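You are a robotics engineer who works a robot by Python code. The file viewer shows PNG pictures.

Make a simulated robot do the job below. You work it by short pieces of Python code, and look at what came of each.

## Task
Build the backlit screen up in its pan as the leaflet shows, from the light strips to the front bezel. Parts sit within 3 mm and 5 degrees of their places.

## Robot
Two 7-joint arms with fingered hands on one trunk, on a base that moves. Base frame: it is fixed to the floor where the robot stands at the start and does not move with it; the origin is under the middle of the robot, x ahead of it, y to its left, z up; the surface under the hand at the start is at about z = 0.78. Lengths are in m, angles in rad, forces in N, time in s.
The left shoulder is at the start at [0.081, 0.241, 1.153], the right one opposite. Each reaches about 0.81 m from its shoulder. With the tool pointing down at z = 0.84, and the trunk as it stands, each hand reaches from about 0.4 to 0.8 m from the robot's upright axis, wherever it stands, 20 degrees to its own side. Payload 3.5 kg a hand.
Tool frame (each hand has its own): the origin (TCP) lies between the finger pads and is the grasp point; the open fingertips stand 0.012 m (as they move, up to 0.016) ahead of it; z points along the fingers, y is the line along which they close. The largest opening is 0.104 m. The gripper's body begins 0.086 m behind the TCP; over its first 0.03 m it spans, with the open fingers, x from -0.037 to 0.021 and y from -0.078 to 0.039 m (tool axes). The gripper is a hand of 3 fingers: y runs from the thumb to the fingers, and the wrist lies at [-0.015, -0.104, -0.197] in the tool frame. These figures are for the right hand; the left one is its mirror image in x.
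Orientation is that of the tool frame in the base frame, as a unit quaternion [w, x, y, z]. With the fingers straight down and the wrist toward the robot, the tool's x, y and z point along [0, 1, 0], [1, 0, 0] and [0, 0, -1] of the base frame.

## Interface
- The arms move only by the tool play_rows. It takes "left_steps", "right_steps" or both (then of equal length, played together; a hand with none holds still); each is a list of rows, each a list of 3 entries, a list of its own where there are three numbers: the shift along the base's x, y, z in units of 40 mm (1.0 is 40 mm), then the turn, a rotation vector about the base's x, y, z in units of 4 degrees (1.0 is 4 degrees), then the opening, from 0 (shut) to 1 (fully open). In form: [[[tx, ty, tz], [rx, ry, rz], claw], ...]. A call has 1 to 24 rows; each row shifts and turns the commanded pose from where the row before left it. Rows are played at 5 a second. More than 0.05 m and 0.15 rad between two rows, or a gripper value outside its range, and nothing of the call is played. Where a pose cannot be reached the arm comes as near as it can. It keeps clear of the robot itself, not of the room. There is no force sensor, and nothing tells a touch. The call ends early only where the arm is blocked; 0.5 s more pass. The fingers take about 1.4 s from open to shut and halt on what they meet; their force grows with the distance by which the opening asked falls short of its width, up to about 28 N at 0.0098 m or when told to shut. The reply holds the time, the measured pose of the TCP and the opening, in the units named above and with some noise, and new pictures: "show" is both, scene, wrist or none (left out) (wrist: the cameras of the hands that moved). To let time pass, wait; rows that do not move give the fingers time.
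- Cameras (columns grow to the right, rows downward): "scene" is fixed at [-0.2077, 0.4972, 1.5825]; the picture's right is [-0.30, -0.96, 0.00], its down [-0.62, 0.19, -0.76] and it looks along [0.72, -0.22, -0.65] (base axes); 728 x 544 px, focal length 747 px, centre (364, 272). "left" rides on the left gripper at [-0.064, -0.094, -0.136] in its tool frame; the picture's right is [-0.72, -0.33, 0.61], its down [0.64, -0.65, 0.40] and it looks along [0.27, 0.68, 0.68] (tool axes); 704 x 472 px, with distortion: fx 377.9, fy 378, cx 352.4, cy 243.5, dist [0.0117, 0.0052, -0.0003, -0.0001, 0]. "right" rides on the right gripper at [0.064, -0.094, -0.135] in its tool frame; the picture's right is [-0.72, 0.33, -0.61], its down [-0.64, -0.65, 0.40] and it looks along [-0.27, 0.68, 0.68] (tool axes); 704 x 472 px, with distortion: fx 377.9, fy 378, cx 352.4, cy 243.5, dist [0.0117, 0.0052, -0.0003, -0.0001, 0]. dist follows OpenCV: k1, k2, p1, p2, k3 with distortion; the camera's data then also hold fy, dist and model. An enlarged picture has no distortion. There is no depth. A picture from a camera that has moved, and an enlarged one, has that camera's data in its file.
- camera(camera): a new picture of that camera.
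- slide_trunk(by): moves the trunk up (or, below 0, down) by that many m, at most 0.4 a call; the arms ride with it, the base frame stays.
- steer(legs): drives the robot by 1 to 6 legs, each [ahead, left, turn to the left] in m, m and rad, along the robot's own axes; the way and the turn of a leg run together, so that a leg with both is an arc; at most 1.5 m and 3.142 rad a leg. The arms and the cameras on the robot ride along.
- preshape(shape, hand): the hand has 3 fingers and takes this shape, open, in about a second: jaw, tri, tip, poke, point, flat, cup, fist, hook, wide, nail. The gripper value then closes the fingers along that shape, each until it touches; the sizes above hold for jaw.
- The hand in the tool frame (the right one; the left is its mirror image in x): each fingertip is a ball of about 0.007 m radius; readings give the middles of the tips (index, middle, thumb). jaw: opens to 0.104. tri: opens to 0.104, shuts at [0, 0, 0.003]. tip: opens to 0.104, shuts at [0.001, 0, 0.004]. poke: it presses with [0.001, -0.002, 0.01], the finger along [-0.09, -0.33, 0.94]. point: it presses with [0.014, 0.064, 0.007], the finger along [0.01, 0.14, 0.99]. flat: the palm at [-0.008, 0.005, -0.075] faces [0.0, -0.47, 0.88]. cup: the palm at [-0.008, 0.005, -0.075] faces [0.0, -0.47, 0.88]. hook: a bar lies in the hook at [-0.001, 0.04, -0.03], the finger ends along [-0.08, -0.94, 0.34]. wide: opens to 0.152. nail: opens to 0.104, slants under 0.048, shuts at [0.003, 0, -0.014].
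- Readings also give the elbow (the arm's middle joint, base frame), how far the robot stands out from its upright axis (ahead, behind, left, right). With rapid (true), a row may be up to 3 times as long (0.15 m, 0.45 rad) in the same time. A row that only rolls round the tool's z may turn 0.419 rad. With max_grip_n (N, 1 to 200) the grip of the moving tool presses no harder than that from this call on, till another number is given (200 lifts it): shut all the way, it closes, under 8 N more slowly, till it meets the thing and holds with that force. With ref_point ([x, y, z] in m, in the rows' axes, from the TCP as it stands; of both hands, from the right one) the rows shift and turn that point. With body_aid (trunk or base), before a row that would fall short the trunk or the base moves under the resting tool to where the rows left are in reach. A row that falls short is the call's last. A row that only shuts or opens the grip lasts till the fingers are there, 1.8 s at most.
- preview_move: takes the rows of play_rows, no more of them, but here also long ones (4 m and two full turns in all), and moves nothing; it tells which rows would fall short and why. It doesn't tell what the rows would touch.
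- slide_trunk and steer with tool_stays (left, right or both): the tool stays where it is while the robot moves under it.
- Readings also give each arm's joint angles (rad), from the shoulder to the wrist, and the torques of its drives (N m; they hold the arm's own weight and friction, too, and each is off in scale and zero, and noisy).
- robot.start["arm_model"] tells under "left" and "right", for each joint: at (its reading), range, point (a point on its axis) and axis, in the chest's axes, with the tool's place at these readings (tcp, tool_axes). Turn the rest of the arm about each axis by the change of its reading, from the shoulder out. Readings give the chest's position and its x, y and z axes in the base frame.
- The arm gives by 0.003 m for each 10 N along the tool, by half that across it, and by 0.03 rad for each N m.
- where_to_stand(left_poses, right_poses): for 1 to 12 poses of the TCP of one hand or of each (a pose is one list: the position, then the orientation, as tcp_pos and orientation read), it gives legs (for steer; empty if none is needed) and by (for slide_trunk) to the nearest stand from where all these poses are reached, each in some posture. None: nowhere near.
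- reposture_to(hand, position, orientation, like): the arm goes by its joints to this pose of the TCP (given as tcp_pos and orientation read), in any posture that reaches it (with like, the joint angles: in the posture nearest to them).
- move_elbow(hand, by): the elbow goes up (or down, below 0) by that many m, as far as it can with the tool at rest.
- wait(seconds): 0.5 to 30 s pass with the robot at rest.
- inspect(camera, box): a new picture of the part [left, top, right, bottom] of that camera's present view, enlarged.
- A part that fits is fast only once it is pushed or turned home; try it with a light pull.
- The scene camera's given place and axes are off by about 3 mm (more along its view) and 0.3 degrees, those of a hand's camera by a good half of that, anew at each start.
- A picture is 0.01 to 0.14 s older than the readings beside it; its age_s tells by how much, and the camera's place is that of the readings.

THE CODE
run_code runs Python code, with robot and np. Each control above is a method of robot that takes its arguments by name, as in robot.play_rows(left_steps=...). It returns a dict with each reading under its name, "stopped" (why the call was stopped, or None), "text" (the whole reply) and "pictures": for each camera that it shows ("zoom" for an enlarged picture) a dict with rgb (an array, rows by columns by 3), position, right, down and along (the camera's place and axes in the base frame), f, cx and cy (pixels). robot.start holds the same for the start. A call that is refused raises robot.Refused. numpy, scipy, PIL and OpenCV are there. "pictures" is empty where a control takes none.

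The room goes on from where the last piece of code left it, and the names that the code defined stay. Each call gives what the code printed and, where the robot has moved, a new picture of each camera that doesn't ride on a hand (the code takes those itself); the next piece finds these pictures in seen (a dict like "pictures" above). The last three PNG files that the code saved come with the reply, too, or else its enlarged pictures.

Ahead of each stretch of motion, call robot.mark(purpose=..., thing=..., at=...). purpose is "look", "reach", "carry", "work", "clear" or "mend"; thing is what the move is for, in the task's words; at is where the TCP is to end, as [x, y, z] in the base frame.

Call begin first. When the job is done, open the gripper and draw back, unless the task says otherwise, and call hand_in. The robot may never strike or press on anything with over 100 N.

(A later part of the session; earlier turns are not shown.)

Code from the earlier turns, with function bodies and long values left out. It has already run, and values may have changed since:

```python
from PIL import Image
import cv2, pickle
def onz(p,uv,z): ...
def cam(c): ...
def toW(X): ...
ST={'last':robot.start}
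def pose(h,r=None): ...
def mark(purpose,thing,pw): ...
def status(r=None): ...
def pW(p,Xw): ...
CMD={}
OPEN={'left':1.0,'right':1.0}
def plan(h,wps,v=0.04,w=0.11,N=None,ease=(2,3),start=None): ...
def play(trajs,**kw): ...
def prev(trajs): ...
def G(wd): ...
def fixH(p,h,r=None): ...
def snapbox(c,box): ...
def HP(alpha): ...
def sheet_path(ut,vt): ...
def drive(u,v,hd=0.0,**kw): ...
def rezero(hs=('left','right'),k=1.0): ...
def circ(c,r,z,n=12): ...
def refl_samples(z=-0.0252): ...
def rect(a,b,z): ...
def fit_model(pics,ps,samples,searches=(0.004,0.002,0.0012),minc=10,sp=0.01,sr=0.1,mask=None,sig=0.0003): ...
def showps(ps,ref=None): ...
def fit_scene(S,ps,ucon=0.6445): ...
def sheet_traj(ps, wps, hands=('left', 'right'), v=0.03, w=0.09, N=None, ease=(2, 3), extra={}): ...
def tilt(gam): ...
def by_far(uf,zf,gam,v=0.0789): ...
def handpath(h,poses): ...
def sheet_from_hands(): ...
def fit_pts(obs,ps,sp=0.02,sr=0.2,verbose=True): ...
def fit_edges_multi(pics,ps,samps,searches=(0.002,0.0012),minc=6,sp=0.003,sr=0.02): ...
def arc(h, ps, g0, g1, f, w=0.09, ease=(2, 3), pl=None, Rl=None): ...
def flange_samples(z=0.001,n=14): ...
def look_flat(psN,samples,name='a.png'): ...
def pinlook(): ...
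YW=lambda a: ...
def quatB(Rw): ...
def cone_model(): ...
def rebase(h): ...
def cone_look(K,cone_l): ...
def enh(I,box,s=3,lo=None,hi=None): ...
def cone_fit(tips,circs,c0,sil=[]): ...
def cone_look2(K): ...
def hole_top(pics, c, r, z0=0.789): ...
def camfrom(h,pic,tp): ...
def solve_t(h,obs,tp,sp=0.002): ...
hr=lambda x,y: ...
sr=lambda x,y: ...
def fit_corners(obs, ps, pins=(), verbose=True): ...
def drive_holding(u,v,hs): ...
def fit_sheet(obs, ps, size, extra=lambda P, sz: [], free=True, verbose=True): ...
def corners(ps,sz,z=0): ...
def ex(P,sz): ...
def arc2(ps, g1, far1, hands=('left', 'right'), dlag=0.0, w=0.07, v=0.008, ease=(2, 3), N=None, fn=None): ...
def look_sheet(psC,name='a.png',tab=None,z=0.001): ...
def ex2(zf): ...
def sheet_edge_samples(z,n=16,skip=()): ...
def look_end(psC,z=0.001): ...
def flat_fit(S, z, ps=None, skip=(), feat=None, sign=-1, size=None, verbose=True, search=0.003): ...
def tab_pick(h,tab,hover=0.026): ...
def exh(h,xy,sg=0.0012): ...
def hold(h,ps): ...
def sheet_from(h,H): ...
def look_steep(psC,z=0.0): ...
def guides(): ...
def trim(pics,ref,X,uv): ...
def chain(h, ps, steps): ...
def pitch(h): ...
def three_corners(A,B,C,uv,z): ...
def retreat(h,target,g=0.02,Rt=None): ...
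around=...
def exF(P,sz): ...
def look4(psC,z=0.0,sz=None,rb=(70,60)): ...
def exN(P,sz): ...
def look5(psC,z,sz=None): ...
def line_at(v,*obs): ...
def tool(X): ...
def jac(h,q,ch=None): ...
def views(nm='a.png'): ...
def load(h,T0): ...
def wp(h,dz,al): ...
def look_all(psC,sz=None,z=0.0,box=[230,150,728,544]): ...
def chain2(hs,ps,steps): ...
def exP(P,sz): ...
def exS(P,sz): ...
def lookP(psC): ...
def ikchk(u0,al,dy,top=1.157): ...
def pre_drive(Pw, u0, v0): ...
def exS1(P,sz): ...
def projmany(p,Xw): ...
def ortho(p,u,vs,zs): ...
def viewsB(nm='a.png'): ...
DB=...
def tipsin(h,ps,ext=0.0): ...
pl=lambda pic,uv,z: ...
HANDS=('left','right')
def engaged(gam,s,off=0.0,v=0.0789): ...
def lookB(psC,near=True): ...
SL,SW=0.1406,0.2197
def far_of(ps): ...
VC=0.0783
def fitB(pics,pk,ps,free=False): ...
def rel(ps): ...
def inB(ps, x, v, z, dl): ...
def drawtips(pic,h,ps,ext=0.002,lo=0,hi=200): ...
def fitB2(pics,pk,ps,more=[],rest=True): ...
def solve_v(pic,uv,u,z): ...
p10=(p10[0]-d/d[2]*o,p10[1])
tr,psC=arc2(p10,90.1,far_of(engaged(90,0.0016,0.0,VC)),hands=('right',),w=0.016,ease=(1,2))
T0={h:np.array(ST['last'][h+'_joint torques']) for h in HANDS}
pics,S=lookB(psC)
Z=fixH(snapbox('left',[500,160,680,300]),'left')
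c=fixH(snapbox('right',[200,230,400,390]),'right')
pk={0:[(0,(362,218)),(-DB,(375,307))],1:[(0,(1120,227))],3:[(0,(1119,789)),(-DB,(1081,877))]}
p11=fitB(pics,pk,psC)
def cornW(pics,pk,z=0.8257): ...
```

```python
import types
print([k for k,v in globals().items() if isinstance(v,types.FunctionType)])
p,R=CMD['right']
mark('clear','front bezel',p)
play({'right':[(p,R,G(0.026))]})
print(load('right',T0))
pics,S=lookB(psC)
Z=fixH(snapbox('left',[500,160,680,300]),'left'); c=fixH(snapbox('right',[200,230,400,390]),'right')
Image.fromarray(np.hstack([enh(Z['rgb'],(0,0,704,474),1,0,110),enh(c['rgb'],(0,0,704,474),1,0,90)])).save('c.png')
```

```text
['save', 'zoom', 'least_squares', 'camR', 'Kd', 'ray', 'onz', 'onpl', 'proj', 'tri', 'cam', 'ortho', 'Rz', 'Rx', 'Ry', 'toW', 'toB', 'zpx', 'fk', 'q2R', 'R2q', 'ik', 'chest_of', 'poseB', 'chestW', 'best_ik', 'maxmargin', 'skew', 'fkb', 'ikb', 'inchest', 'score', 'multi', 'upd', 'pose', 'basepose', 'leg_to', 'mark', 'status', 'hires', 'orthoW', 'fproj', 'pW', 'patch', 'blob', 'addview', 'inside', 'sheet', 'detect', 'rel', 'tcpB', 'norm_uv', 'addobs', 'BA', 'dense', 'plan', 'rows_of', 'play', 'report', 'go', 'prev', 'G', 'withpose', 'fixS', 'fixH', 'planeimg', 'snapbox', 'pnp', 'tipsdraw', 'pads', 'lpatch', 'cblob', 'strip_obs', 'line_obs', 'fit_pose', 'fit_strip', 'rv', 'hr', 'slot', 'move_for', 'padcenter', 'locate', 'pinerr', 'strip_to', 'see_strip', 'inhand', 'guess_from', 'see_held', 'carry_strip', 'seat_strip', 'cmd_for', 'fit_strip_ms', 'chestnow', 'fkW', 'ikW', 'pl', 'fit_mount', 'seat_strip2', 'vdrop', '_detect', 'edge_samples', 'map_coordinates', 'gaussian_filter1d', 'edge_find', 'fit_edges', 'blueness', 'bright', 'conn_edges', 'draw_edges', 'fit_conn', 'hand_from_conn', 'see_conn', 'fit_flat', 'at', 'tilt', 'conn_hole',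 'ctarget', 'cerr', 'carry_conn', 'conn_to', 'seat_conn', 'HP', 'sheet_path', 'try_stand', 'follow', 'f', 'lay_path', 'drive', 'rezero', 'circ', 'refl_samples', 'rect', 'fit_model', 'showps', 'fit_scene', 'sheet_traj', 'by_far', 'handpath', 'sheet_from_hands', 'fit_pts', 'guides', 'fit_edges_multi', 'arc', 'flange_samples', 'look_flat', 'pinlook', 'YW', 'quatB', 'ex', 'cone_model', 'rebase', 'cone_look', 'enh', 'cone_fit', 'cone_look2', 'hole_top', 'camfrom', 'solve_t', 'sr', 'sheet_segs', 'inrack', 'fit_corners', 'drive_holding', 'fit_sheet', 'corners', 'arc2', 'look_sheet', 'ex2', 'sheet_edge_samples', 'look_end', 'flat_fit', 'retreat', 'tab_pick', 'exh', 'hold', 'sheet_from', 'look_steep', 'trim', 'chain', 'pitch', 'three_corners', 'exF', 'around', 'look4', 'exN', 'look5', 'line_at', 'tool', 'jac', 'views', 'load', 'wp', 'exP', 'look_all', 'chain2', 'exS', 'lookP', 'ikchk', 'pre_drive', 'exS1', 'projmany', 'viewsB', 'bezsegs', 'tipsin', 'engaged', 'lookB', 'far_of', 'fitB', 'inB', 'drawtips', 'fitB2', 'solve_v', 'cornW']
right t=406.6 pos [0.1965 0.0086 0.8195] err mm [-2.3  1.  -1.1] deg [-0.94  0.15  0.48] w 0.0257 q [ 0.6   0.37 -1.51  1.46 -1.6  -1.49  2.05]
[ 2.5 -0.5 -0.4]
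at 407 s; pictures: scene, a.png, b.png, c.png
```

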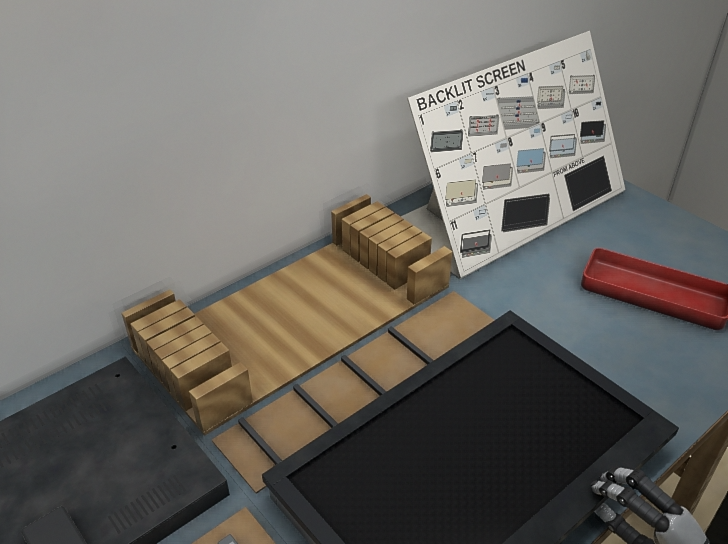

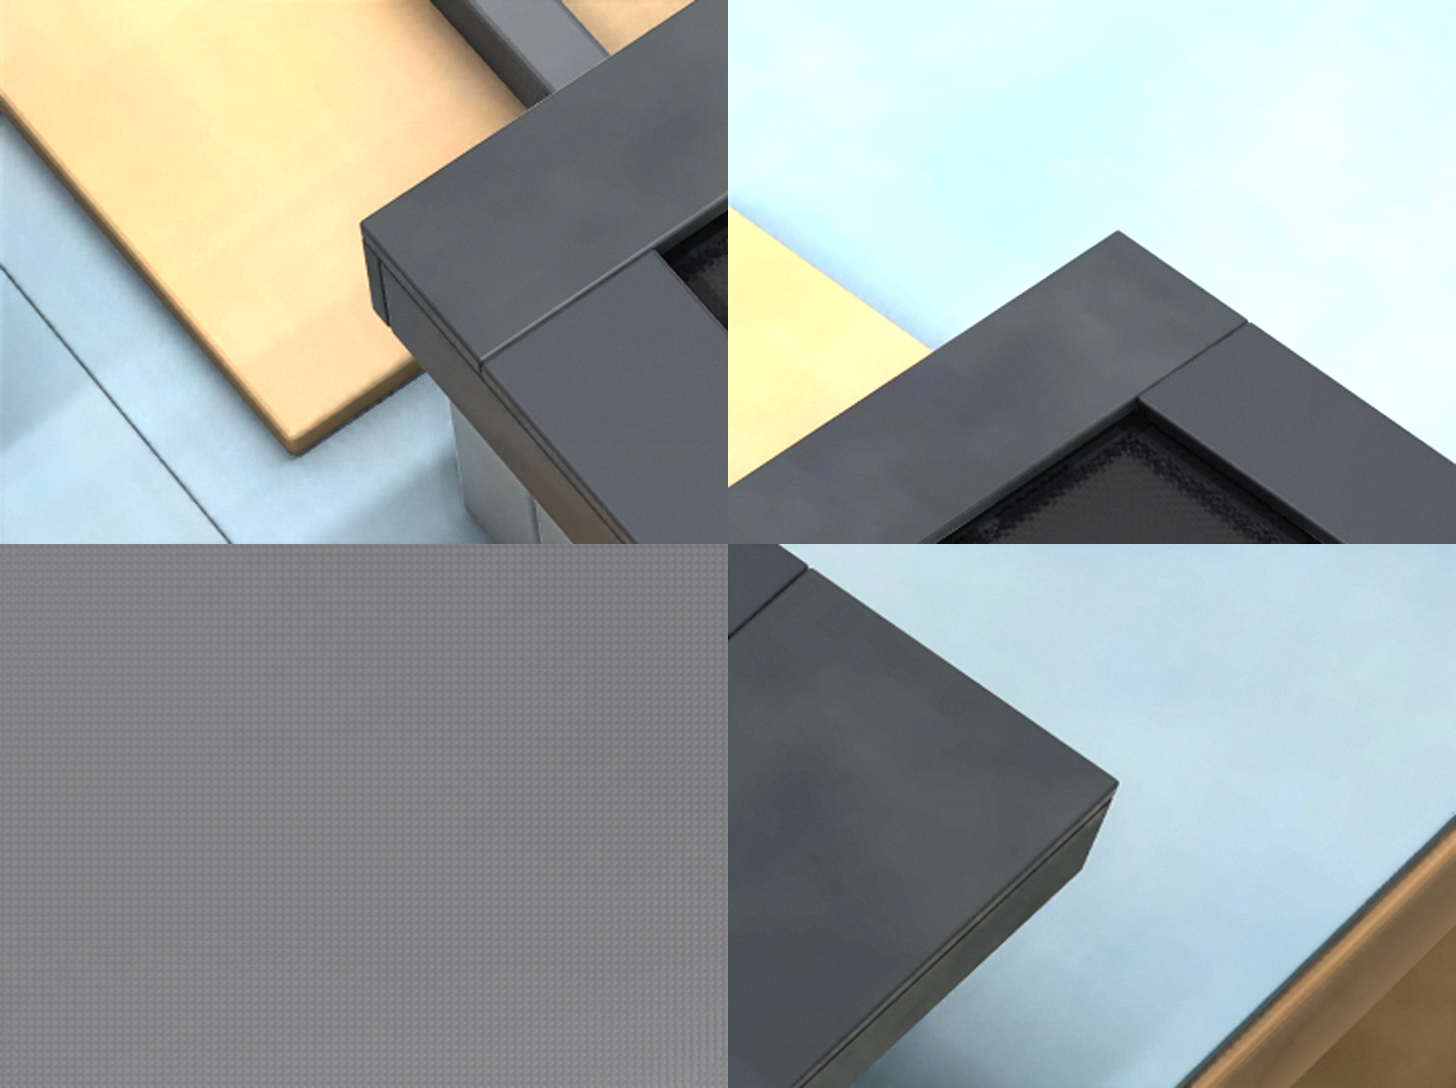

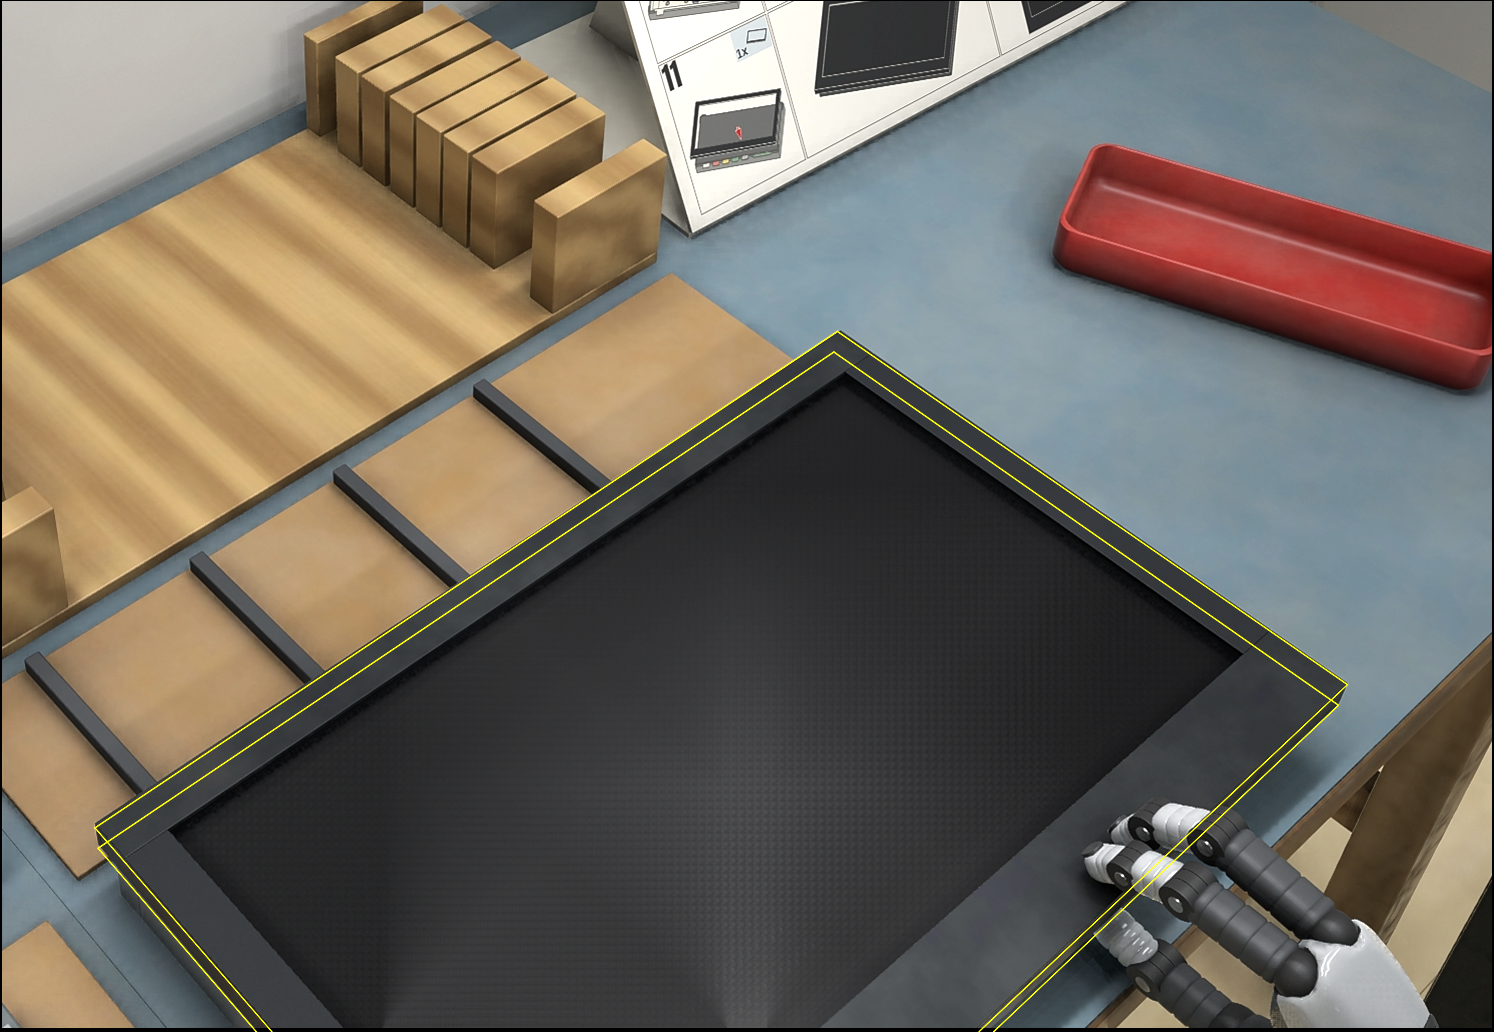

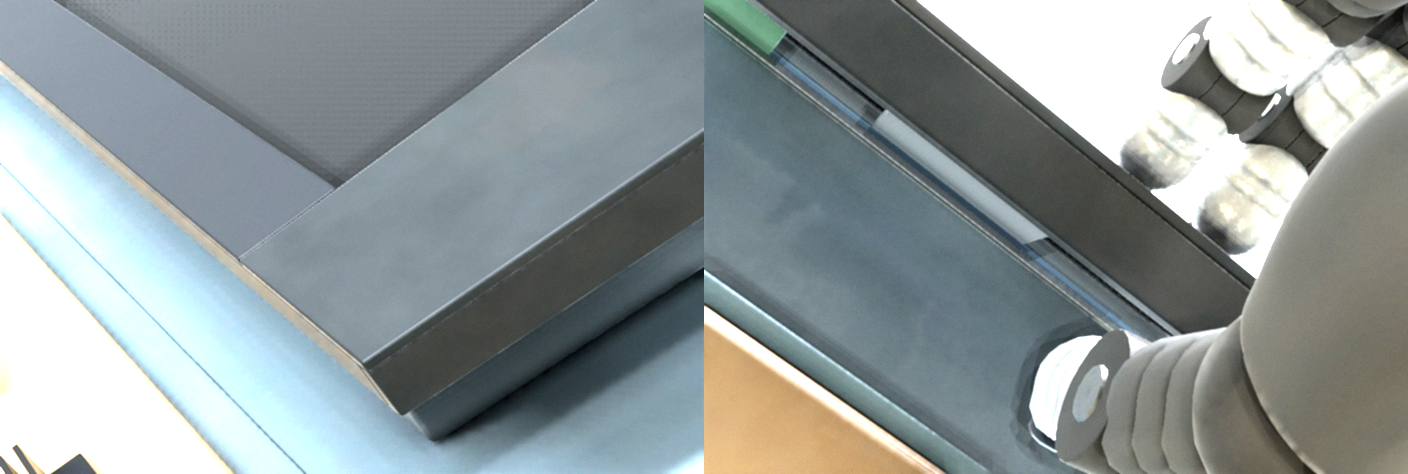

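```python
c1=fixH(snapbox('right',[150,200,330,400]),'right'); Z1=fixH(snapbox('left',[590,190,704,300]),'left')
def lines(pic,L):
    I=np.array(enh(pic['rgb'],(0,0,pic['rgb'].shape[1],pic['rgb'].shape[0]),1,0,100))
    I=cv2.resize(I,None,fx=2,fy=2,interpolation=cv2.INTER_CUBIC)
    for (u,z,v0,v1),col in L:
        for v in np.linspace(v0,v1,25):
            a=pW(pic,np.array([u,v,z]))*2+0.5; cv2.circle(I,tuple(np.round(a).astype(int)),2,col,-1)
    return I
Y,Rr=(255,255,0),(255,0,0)
Image.fromarray(lines(c1,[((0.1945,0.8257,0.0,0.12),Y),((0.1945,0.8117,0,0.12),Y),((0.216,0.8137,0,0.12),Rr),((0.18,0.78,0,0.12),Rr)])).save('a.png')
Image.fromarray(lines(Z1,[((0.196,0.8257,0.2,0.298),Y),((0.196,0.8117,0.2,0.298),Y),((0.216,0.78,0.2,0.2933),Rr)])).save('b.png')
print(toW(c1['position']),toW(Z1['position']))
pk={0:[(0,(360,222)),(-DB,(373,310))],1:[(0,(1118,229))],3:[(0,(1120,782)),(-DB,(1083,869))]}
cornW(pics,pk)
```

```text
[0.0446 0.0682 0.757 ] [0.0303 0.3281 1.0018]
0 [0.4768 0.2967 0.8257]
1 [ 0.4747 -0.1433  0.8257]
3 [ 0.194  -0.1417  0.8257]
at 407 s; pictures: a.png, b.png
```

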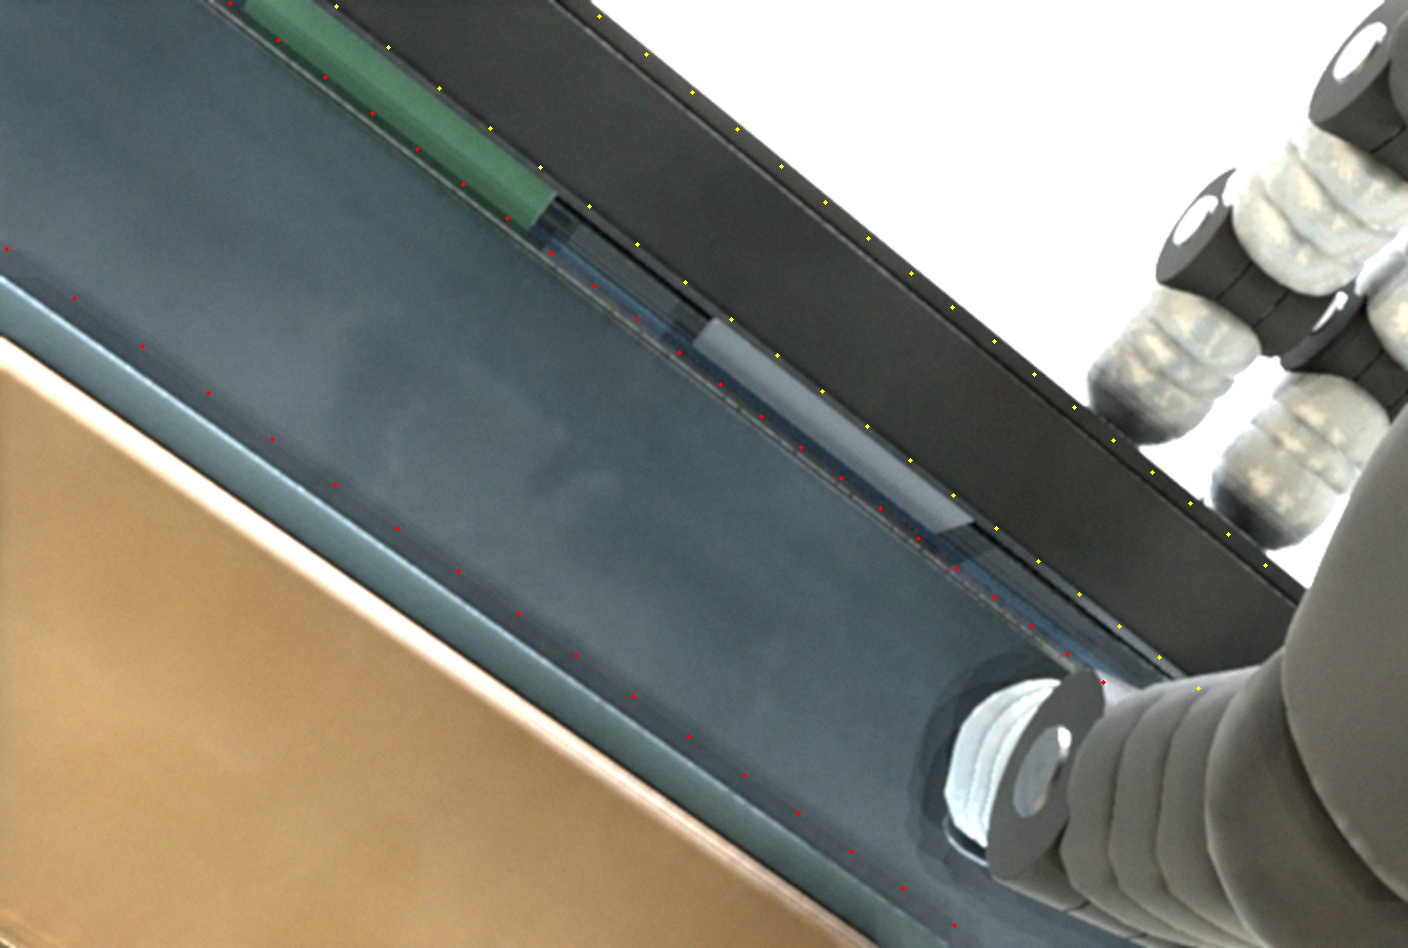

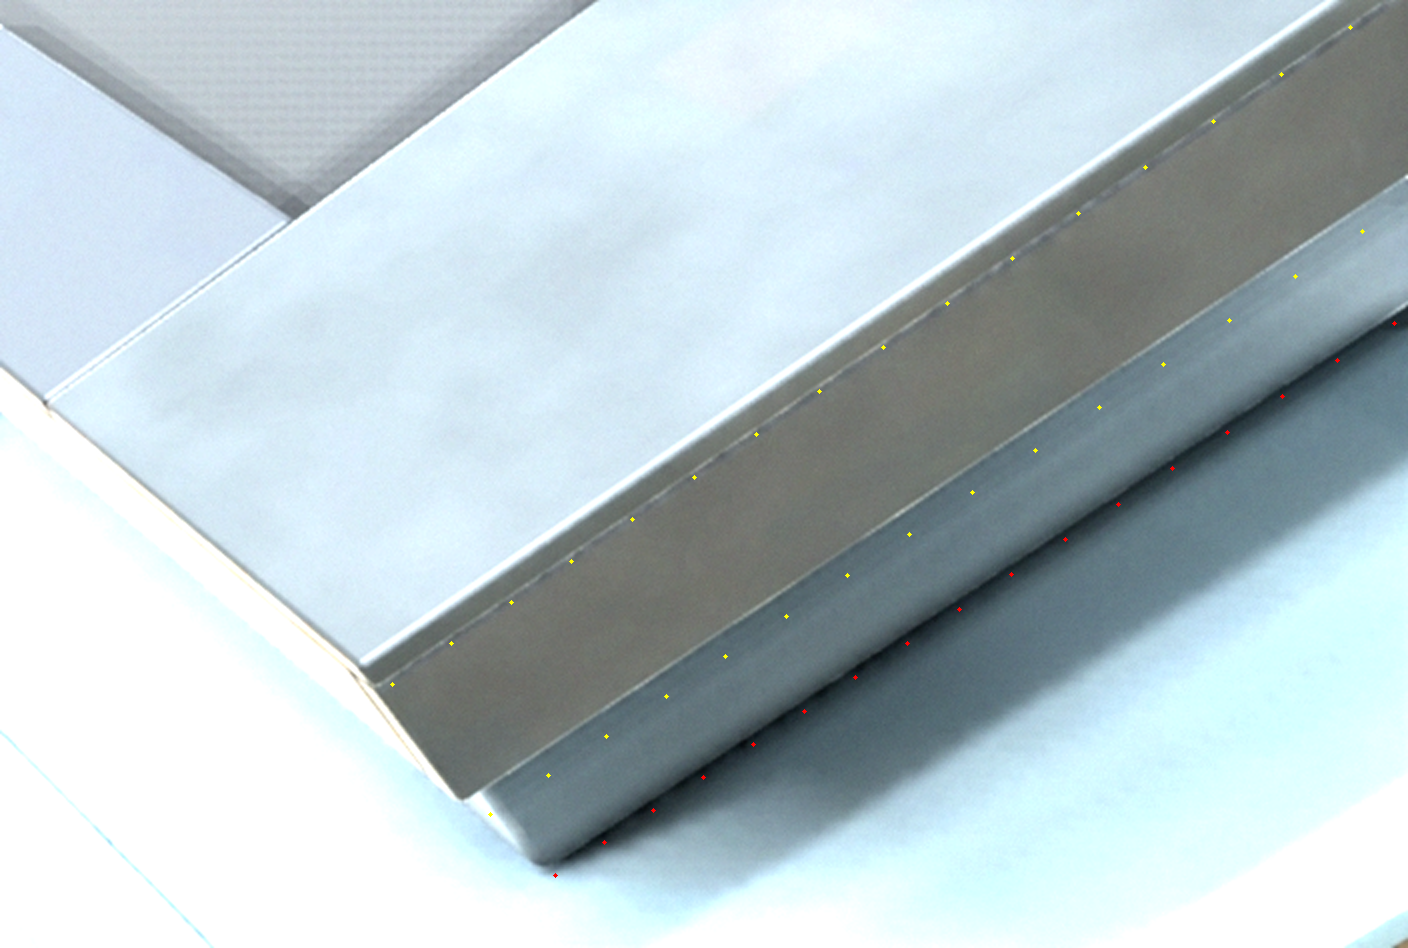

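```python
for n,k,uv in (('farL inner',0,(655,249)),('farL seam',0,(482,360)),('farR inner',1,(1140-728,398)),('farR seam',1,(1247-728,321)),('nearR seam',3,(810-728,568-544))):
    print(n,np.round(toW(onz(pics[k],np.array(uv,float),0.8265)),4))
status(); print(ST['last']['left_shape'],ST['last']['right_shape'],ST['last']['left_fingertips'],ST['last']['right_fingertips'],ST['last']['stands out'])
```

```text
farL inner [0.455  0.2767 0.8265]
farL seam [0.4557 0.2969 0.8265]
farR inner [ 0.453  -0.1223  0.8265]
farR seam [ 0.4534 -0.1422  0.8265]
nearR seam [ 0.2307 -0.141   0.8265]
t 406.6 base [-0.2996  0.0809 -0.0115] chest [-0.2497, -0.0167, 1.1603]
left [0.1689 0.391  0.9108] rot vs DOWN deg [ -0.21 -21.83   0.52] w 0.0318 q [0.672, 1.464, -0.927, 2.459, 0.143, -0.998, 1.442]
right [0.1965 0.0086 0.8195] rot vs DOWN deg [  0.04 -77.81   1.35] w 0.0257 q [0.595, 0.374, -1.511, 1.463, -1.595, -1.491, 2.053]
jaw jaw [[-0.0068, 0.0222, 0.0048], [0.0119, 0.0215, 0.0023], [-0.0001, -0.023, 0.0026]] [[0.0057, 0.021, 0.0044], [-0.0112, 0.0212, 0.0033], [-0.0009, -0.0211, 0.003]] [0.512, 0.24, 0.604, 0.388]
at 407 s; pictures: none, as the robot has not moved
```

```python
picsRef=pics
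PR=np.array([0.343,-0.1305,0.848]); PLp=np.array([0.343,0.2850,0.848])
p,R=CMD['right']
trR=plan('right',[(p+[-0.033,0,0.003],R,G(0.026),0.010),(np.array([0.178,-0.025,0.885]),HP(55),G(0.018),0.03),(np.array([0.31,-0.120,0.885]),HP(10),0.0,0.03),(PR,HP(2),0.0)],v=0.035,w=0.11)
n=len(trR)
trL=plan('left',[(np.array([0.32,0.295,0.885]),HP(6),0.0,0.03),(PLp,HP(2),0.0)],N=12)
trL=[(CMD['left'][0],CMD['left'][1],OPEN['left'])]*(n-12)+trL
o=prev({'left':trL,'right':trR}); print(n)
for q,O,g in trR:
    w=g*0.104
    print(np.round(q,3),round(np.degrees(np.arctan2(O[0,2],-O[2,2]))),np.round([(q+O@np.array(t))[[0,2]] for t in ([0,w/2+0.008,0.006],[0,-w/2-0.008,0.005])],3).tolist())
```

```text
every row is in reach
left fingertips at the last pose, as now bent (base frame): [[0.225, 0.4, 0.845], [0.218, 0.417, 0.846], [0.181, 0.388, 0.845]]
right fingertips at the last pose, as now bent (base frame): [[0.383, 0.029, 0.844], [0.389, 0.013, 0.844], [0.347, 0.006, 0.843]]
16
[0.187 0.008 0.822] 78 [[0.198, 0.841], [0.188, 0.8]]
[0.168 0.006 0.826] 77 [[0.179, 0.846], [0.168, 0.805]]
[ 0.169 -0.002  0.841] 71 [[0.181, 0.858], [0.168, 0.821]]
[ 0.173 -0.011  0.858] 65 [[0.186, 0.872], [0.169, 0.839]]
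[ 0.177 -0.019  0.872] 59 [[0.192, 0.884], [0.173, 0.854]]
[ 0.187 -0.03   0.881] 53 [[0.201, 0.891], [0.181, 0.865]]
[ 0.202 -0.042  0.885] 47 [[0.217, 0.892], [0.195, 0.87]]
[ 0.22  -0.055  0.885] 41 [[0.234, 0.89], [0.212, 0.872]]
[ 0.238 -0.068  0.885] 35 [[0.252, 0.887], [0.23, 0.874]]
[ 0.256 -0.081  0.885] 29 [[0.269, 0.885], [0.248, 0.875]]
[ 0.274 -0.094  0.885] 22 [[0.286, 0.883], [0.266, 0.876]]
[ 0.291 -0.107  0.885] 16 [[0.302, 0.882], [0.284, 0.877]]
[ 0.308 -0.117  0.881] 10 [[0.317, 0.876], [0.301, 0.874]]
[ 0.326 -0.125  0.867] 6 [[0.335, 0.861], [0.319, 0.861]]
[ 0.337 -0.129  0.854] 3 [[0.346, 0.849], [0.33, 0.849]]
[ 0.343 -0.13   0.848] 2 [[0.351, 0.842], [0.335, 0.843]]
at 407 s; pictures: scene
```

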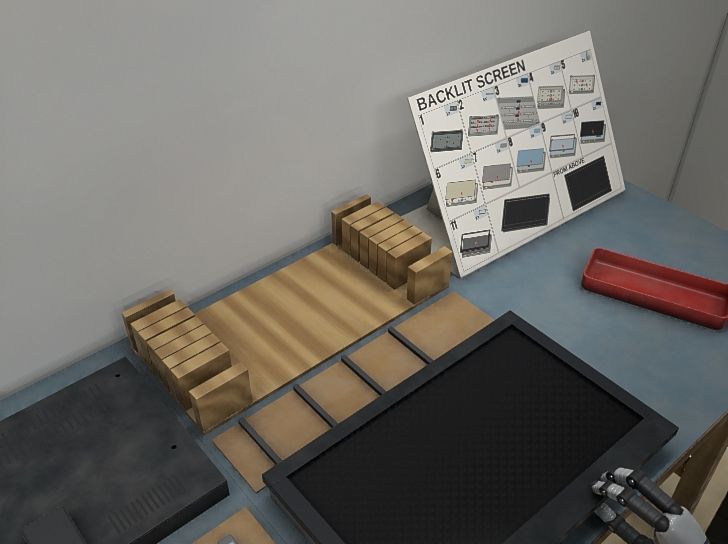

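```python
mark('reach','front bezel',PR)
play({'left':trL,'right':trR})
a=around('scene',pose('left')[0],90,70); b=around('scene',pose('right')[0],90,70)
c=fixH(snapbox('right',[240,250,400,410]),'right'); d=fixH(snapbox('left',[305,250,465,410]),'left')
Image.fromarray(np.vstack([np.hstack([enh(X['rgb'],(0,0,704,474),1,0,150) for X in pr]) for pr in ((a,b),(d,c))])).save('a.png')
for h in HANDS:
    tp=pose(h); print(h,np.round([tp[0]+tp[1]@(np.array(t)+[0,0,0.002]) for t in ST['last'][h+'_fingertips']],4).tolist())
```

```text
left t=410.2 pos [0.3402 0.2835 0.8488] err mm [-2.8 -1.5  0.8] deg [-0.33  0.    0.51] w 0.0 q [ 1.14  0.61 -1.04  1.52  0.6  -1.2   0.83]
right t=410.2 pos [ 0.342  -0.1291  0.8461] err mm [-1.   1.4 -1.9] deg [0.26 0.12 0.87] w 0.0 q [ 1.17  0.61 -1.07  1.48  0.64 -1.16  0.78]
left [[0.3444, 0.2776, 0.8438], [0.3422, 0.2944, 0.8443], [0.3399, 0.2846, 0.8459]]
right [[0.3457, -0.1221, 0.8401], [0.3453, -0.1405, 0.8414], [0.3376, -0.129, 0.8416]]
at 410 s; pictures: scene, a.png
```

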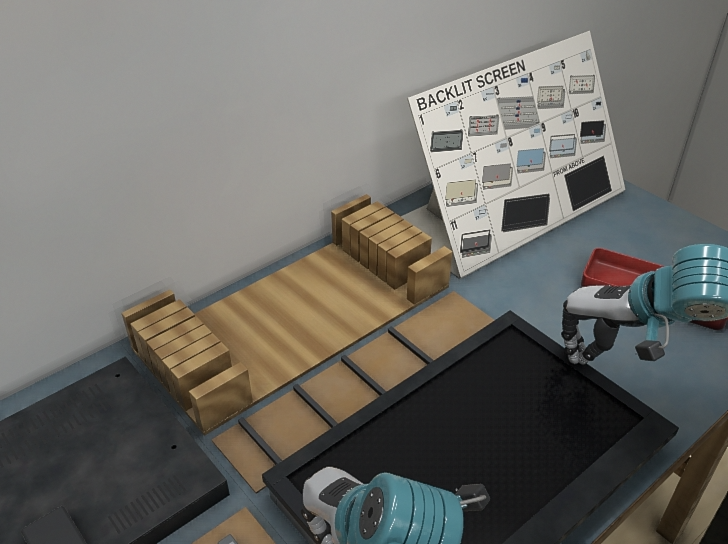

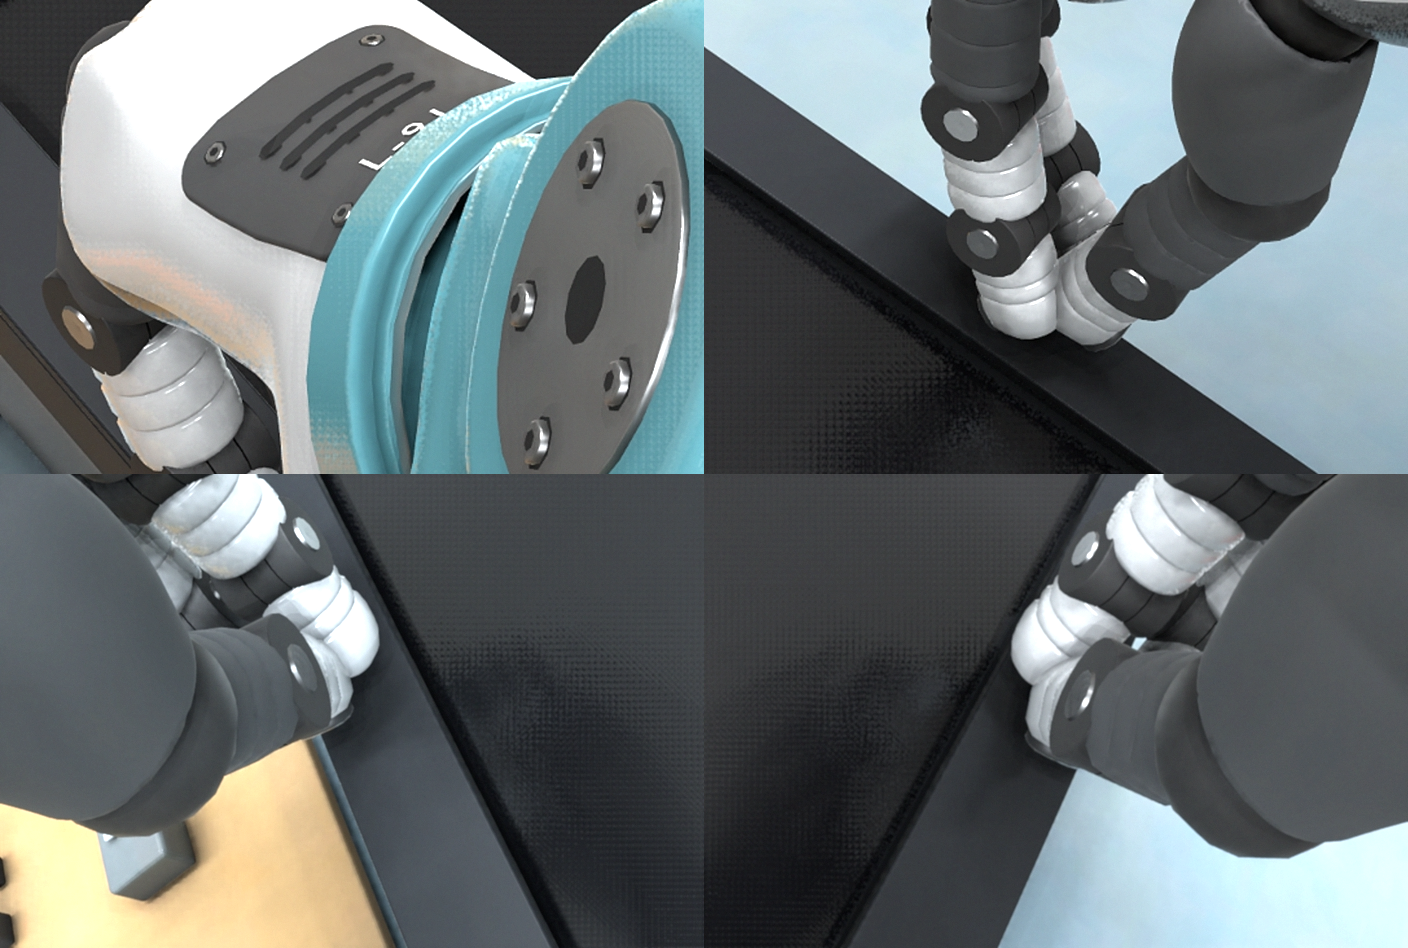

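```python
T0={h:np.array(ST['last'][h+'_joint torques']) for h in HANDS}
tr={}
for h,dz,dv in (('left',0.0102,0.002),('right',0.0065,-0.0012)):
    p,R=CMD[h]; tr[h]=[(p+[0,dv*f,-z],R,0.0) for f,z in ((0.8,dz*0.55),(1,dz),(1,dz+0.003),(1,dz+0.006))]
mark('work','front bezel',tr['right'][-1][0])
play(tr); print([load(h,T0) for h in HANDS])
for h in HANDS:
    tp=pose(h); print(h,np.round([tp[0]+tp[1]@(np.array(t)+[0,0,0.002]) for t in ST['last'][h+'_fingertips']],4).tolist())
pics,S=lookB(psC)
b=around('scene',pose('right')[0],90,70)
c=fixH(snapbox('right',[240,250,400,410]),'right'); d=fixH(snapbox('left',[305,250,465,410]),'left')
Image.fromarray(np.vstack([np.hstack([enh(X['rgb'],(0,0,704,474),1,0,150) for X in pr]) for pr in ((b,b),(d,c))])).save('b.png')
```

```text
left t=411.2 pos [0.3415 0.2876 0.8377] err mm [-1.5  0.6  5.9] deg [-0.43 -0.48  0.6 ] w 0.0 q [ 1.12  0.61 -1.04  1.5   0.58 -1.17  0.83]
right t=411.2 pos [ 0.3425 -0.1304  0.839 ] err mm [-0.5  1.3  3.5] deg [ 0.23 -0.04  1.03] w 0.0 q [ 1.17  0.61 -1.1   1.47  0.64 -1.12  0.8 ]
[array([ 2.6, -1.3, -9.7]), array([ 2.5,  1.1, -7.8])]
left [[0.3457, 0.2817, 0.8327], [0.3435, 0.2985, 0.8332], [0.3417, 0.2898, 0.8358]]
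right [[0.3468, -0.1241, 0.8338], [0.3453, -0.1398, 0.8343], [0.3403, -0.132, 0.8341]]
at 411 s; pictures: scene, a.png, b.png
```

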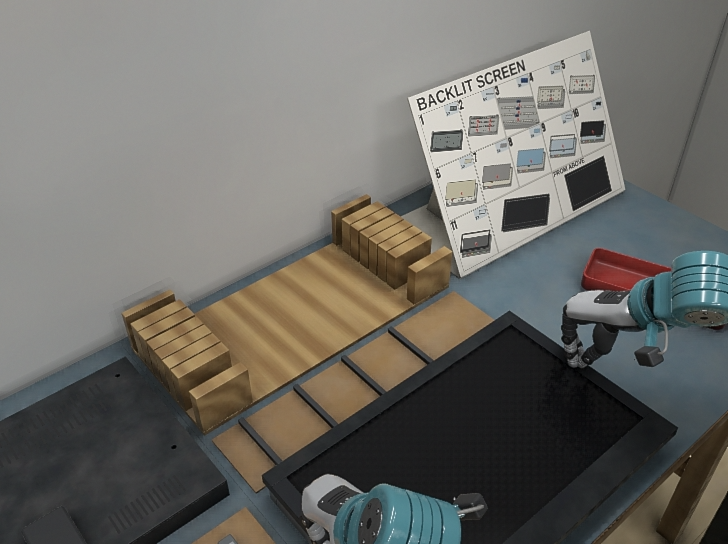

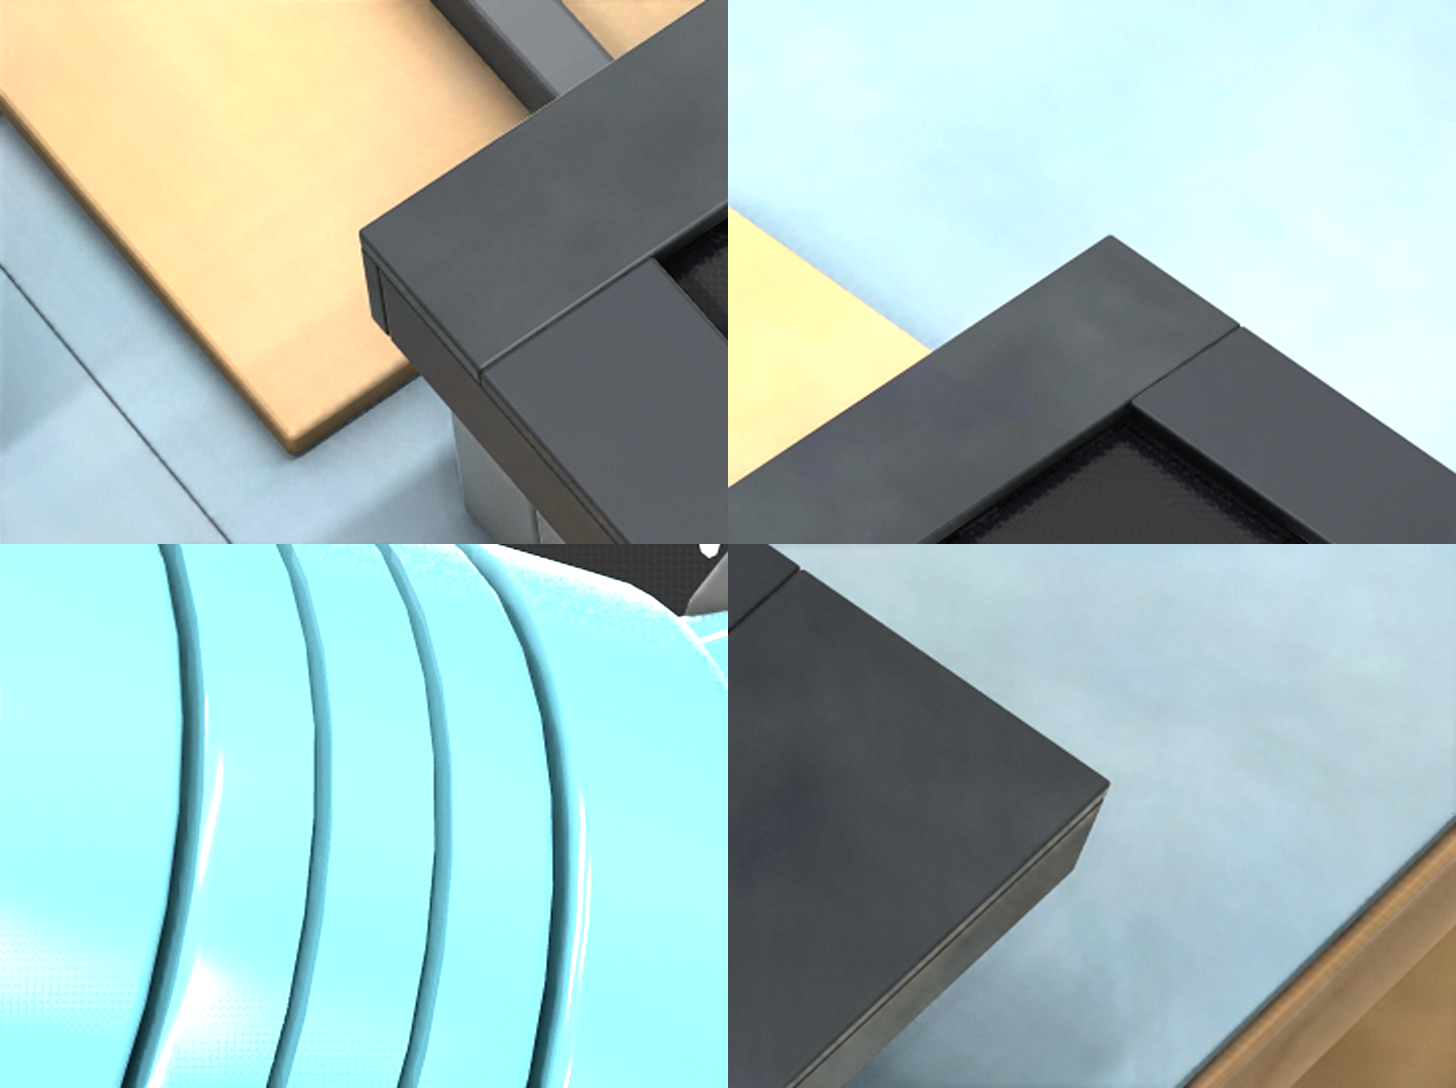

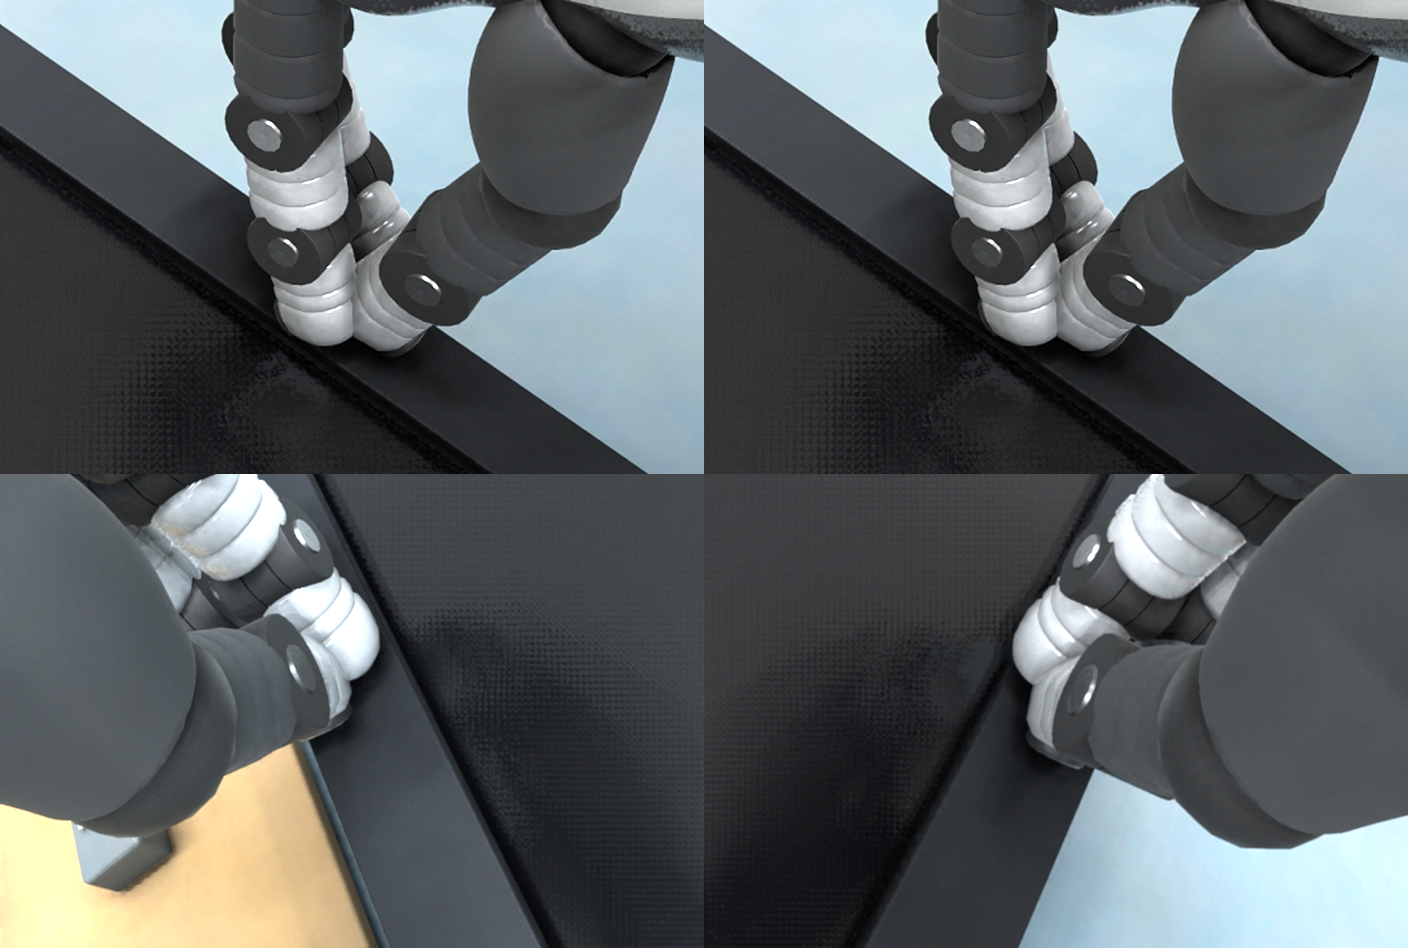

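```python
tr={}; FIN={'left':np.array([0.16,0.39,0.94]),'right':np.array([0.16,-0.235,0.94])}
for h in HANDS:
    p,R=CMD[h]
    up=[(p+[0,0,0.005],R,0.0),(p+[0,0,0.014],R,0.0)]
    tr[h]=up+plan(h,[(p+[-0.005,0,0.06],R,0.2,0.025),(FIN[h],HP(20),1.0)],N=10,ease=(1,3),start=up[-1])
o=prev(tr)
print(np.round([t[0] for t in tr['right']],3).tolist(),[round(t[2],2) for t in tr['right']])
if 'every row' in o['text']:
    mark('clear','front bezel',FIN['right'])
    play(tr)
    pics,S=lookB(psC)
    Lp=fixH(cam('left'),'left'); Rp=fixH(cam('right'),'right')
    Image.fromarray(np.hstack([enh(Lp['rgb'],(0,0,704,472),1,0,200),enh(Rp['rgb'],(0,0,704,472),1,0,200)])).save('c.png')
```

```text
every row is in reach
left fingertips at the last pose, as now bent (base frame): [[-0.001, 0.418, 0.939], [-0.009, 0.433, 0.939], [-0.008, 0.424, 0.94]]
right fingertips at the last pose, as now bent (base frame): [[0.241, -0.145, 0.937], [0.245, -0.161, 0.937], [0.237, -0.154, 0.936]]
[[0.343, -0.132, 0.84], [0.343, -0.132, 0.85], [0.341, -0.132, 0.864], [0.335, -0.134, 0.889], [0.313, -0.146, 0.902], [0.285, -0.162, 0.909], [0.257, -0.179, 0.916], [0.23, -0.195, 0.923], [0.202, -0.211, 0.93], [0.181, -0.223, 0.935], [0.167, -0.231, 0.938], [0.16, -0.235, 0.94]] [0.0, 0.0, 0.06, 0.19, 0.31, 0.44, 0.56, 0.69, 0.81, 0.91, 0.97, 1.0]
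left t=414.2 pos [0.16   0.3915 0.939 ] err mm [ 0.   1.5 -1. ] deg [-0.22  0.17  0.43] w 0.096 q [ 0.77  1.52 -0.9   2.51  0.33 -1.02  1.38]
right t=414.2 pos [ 0.1578 -0.2326  0.9395] err mm [-2.2  2.4 -0.5] deg [-0.18 -0.19  0.79] w 0.094 q [ 0.82  1.53 -0.96  2.49  0.33 -0.97  1.34]
at 421 s; pictures: scene, a.png, b.png, c.png
```

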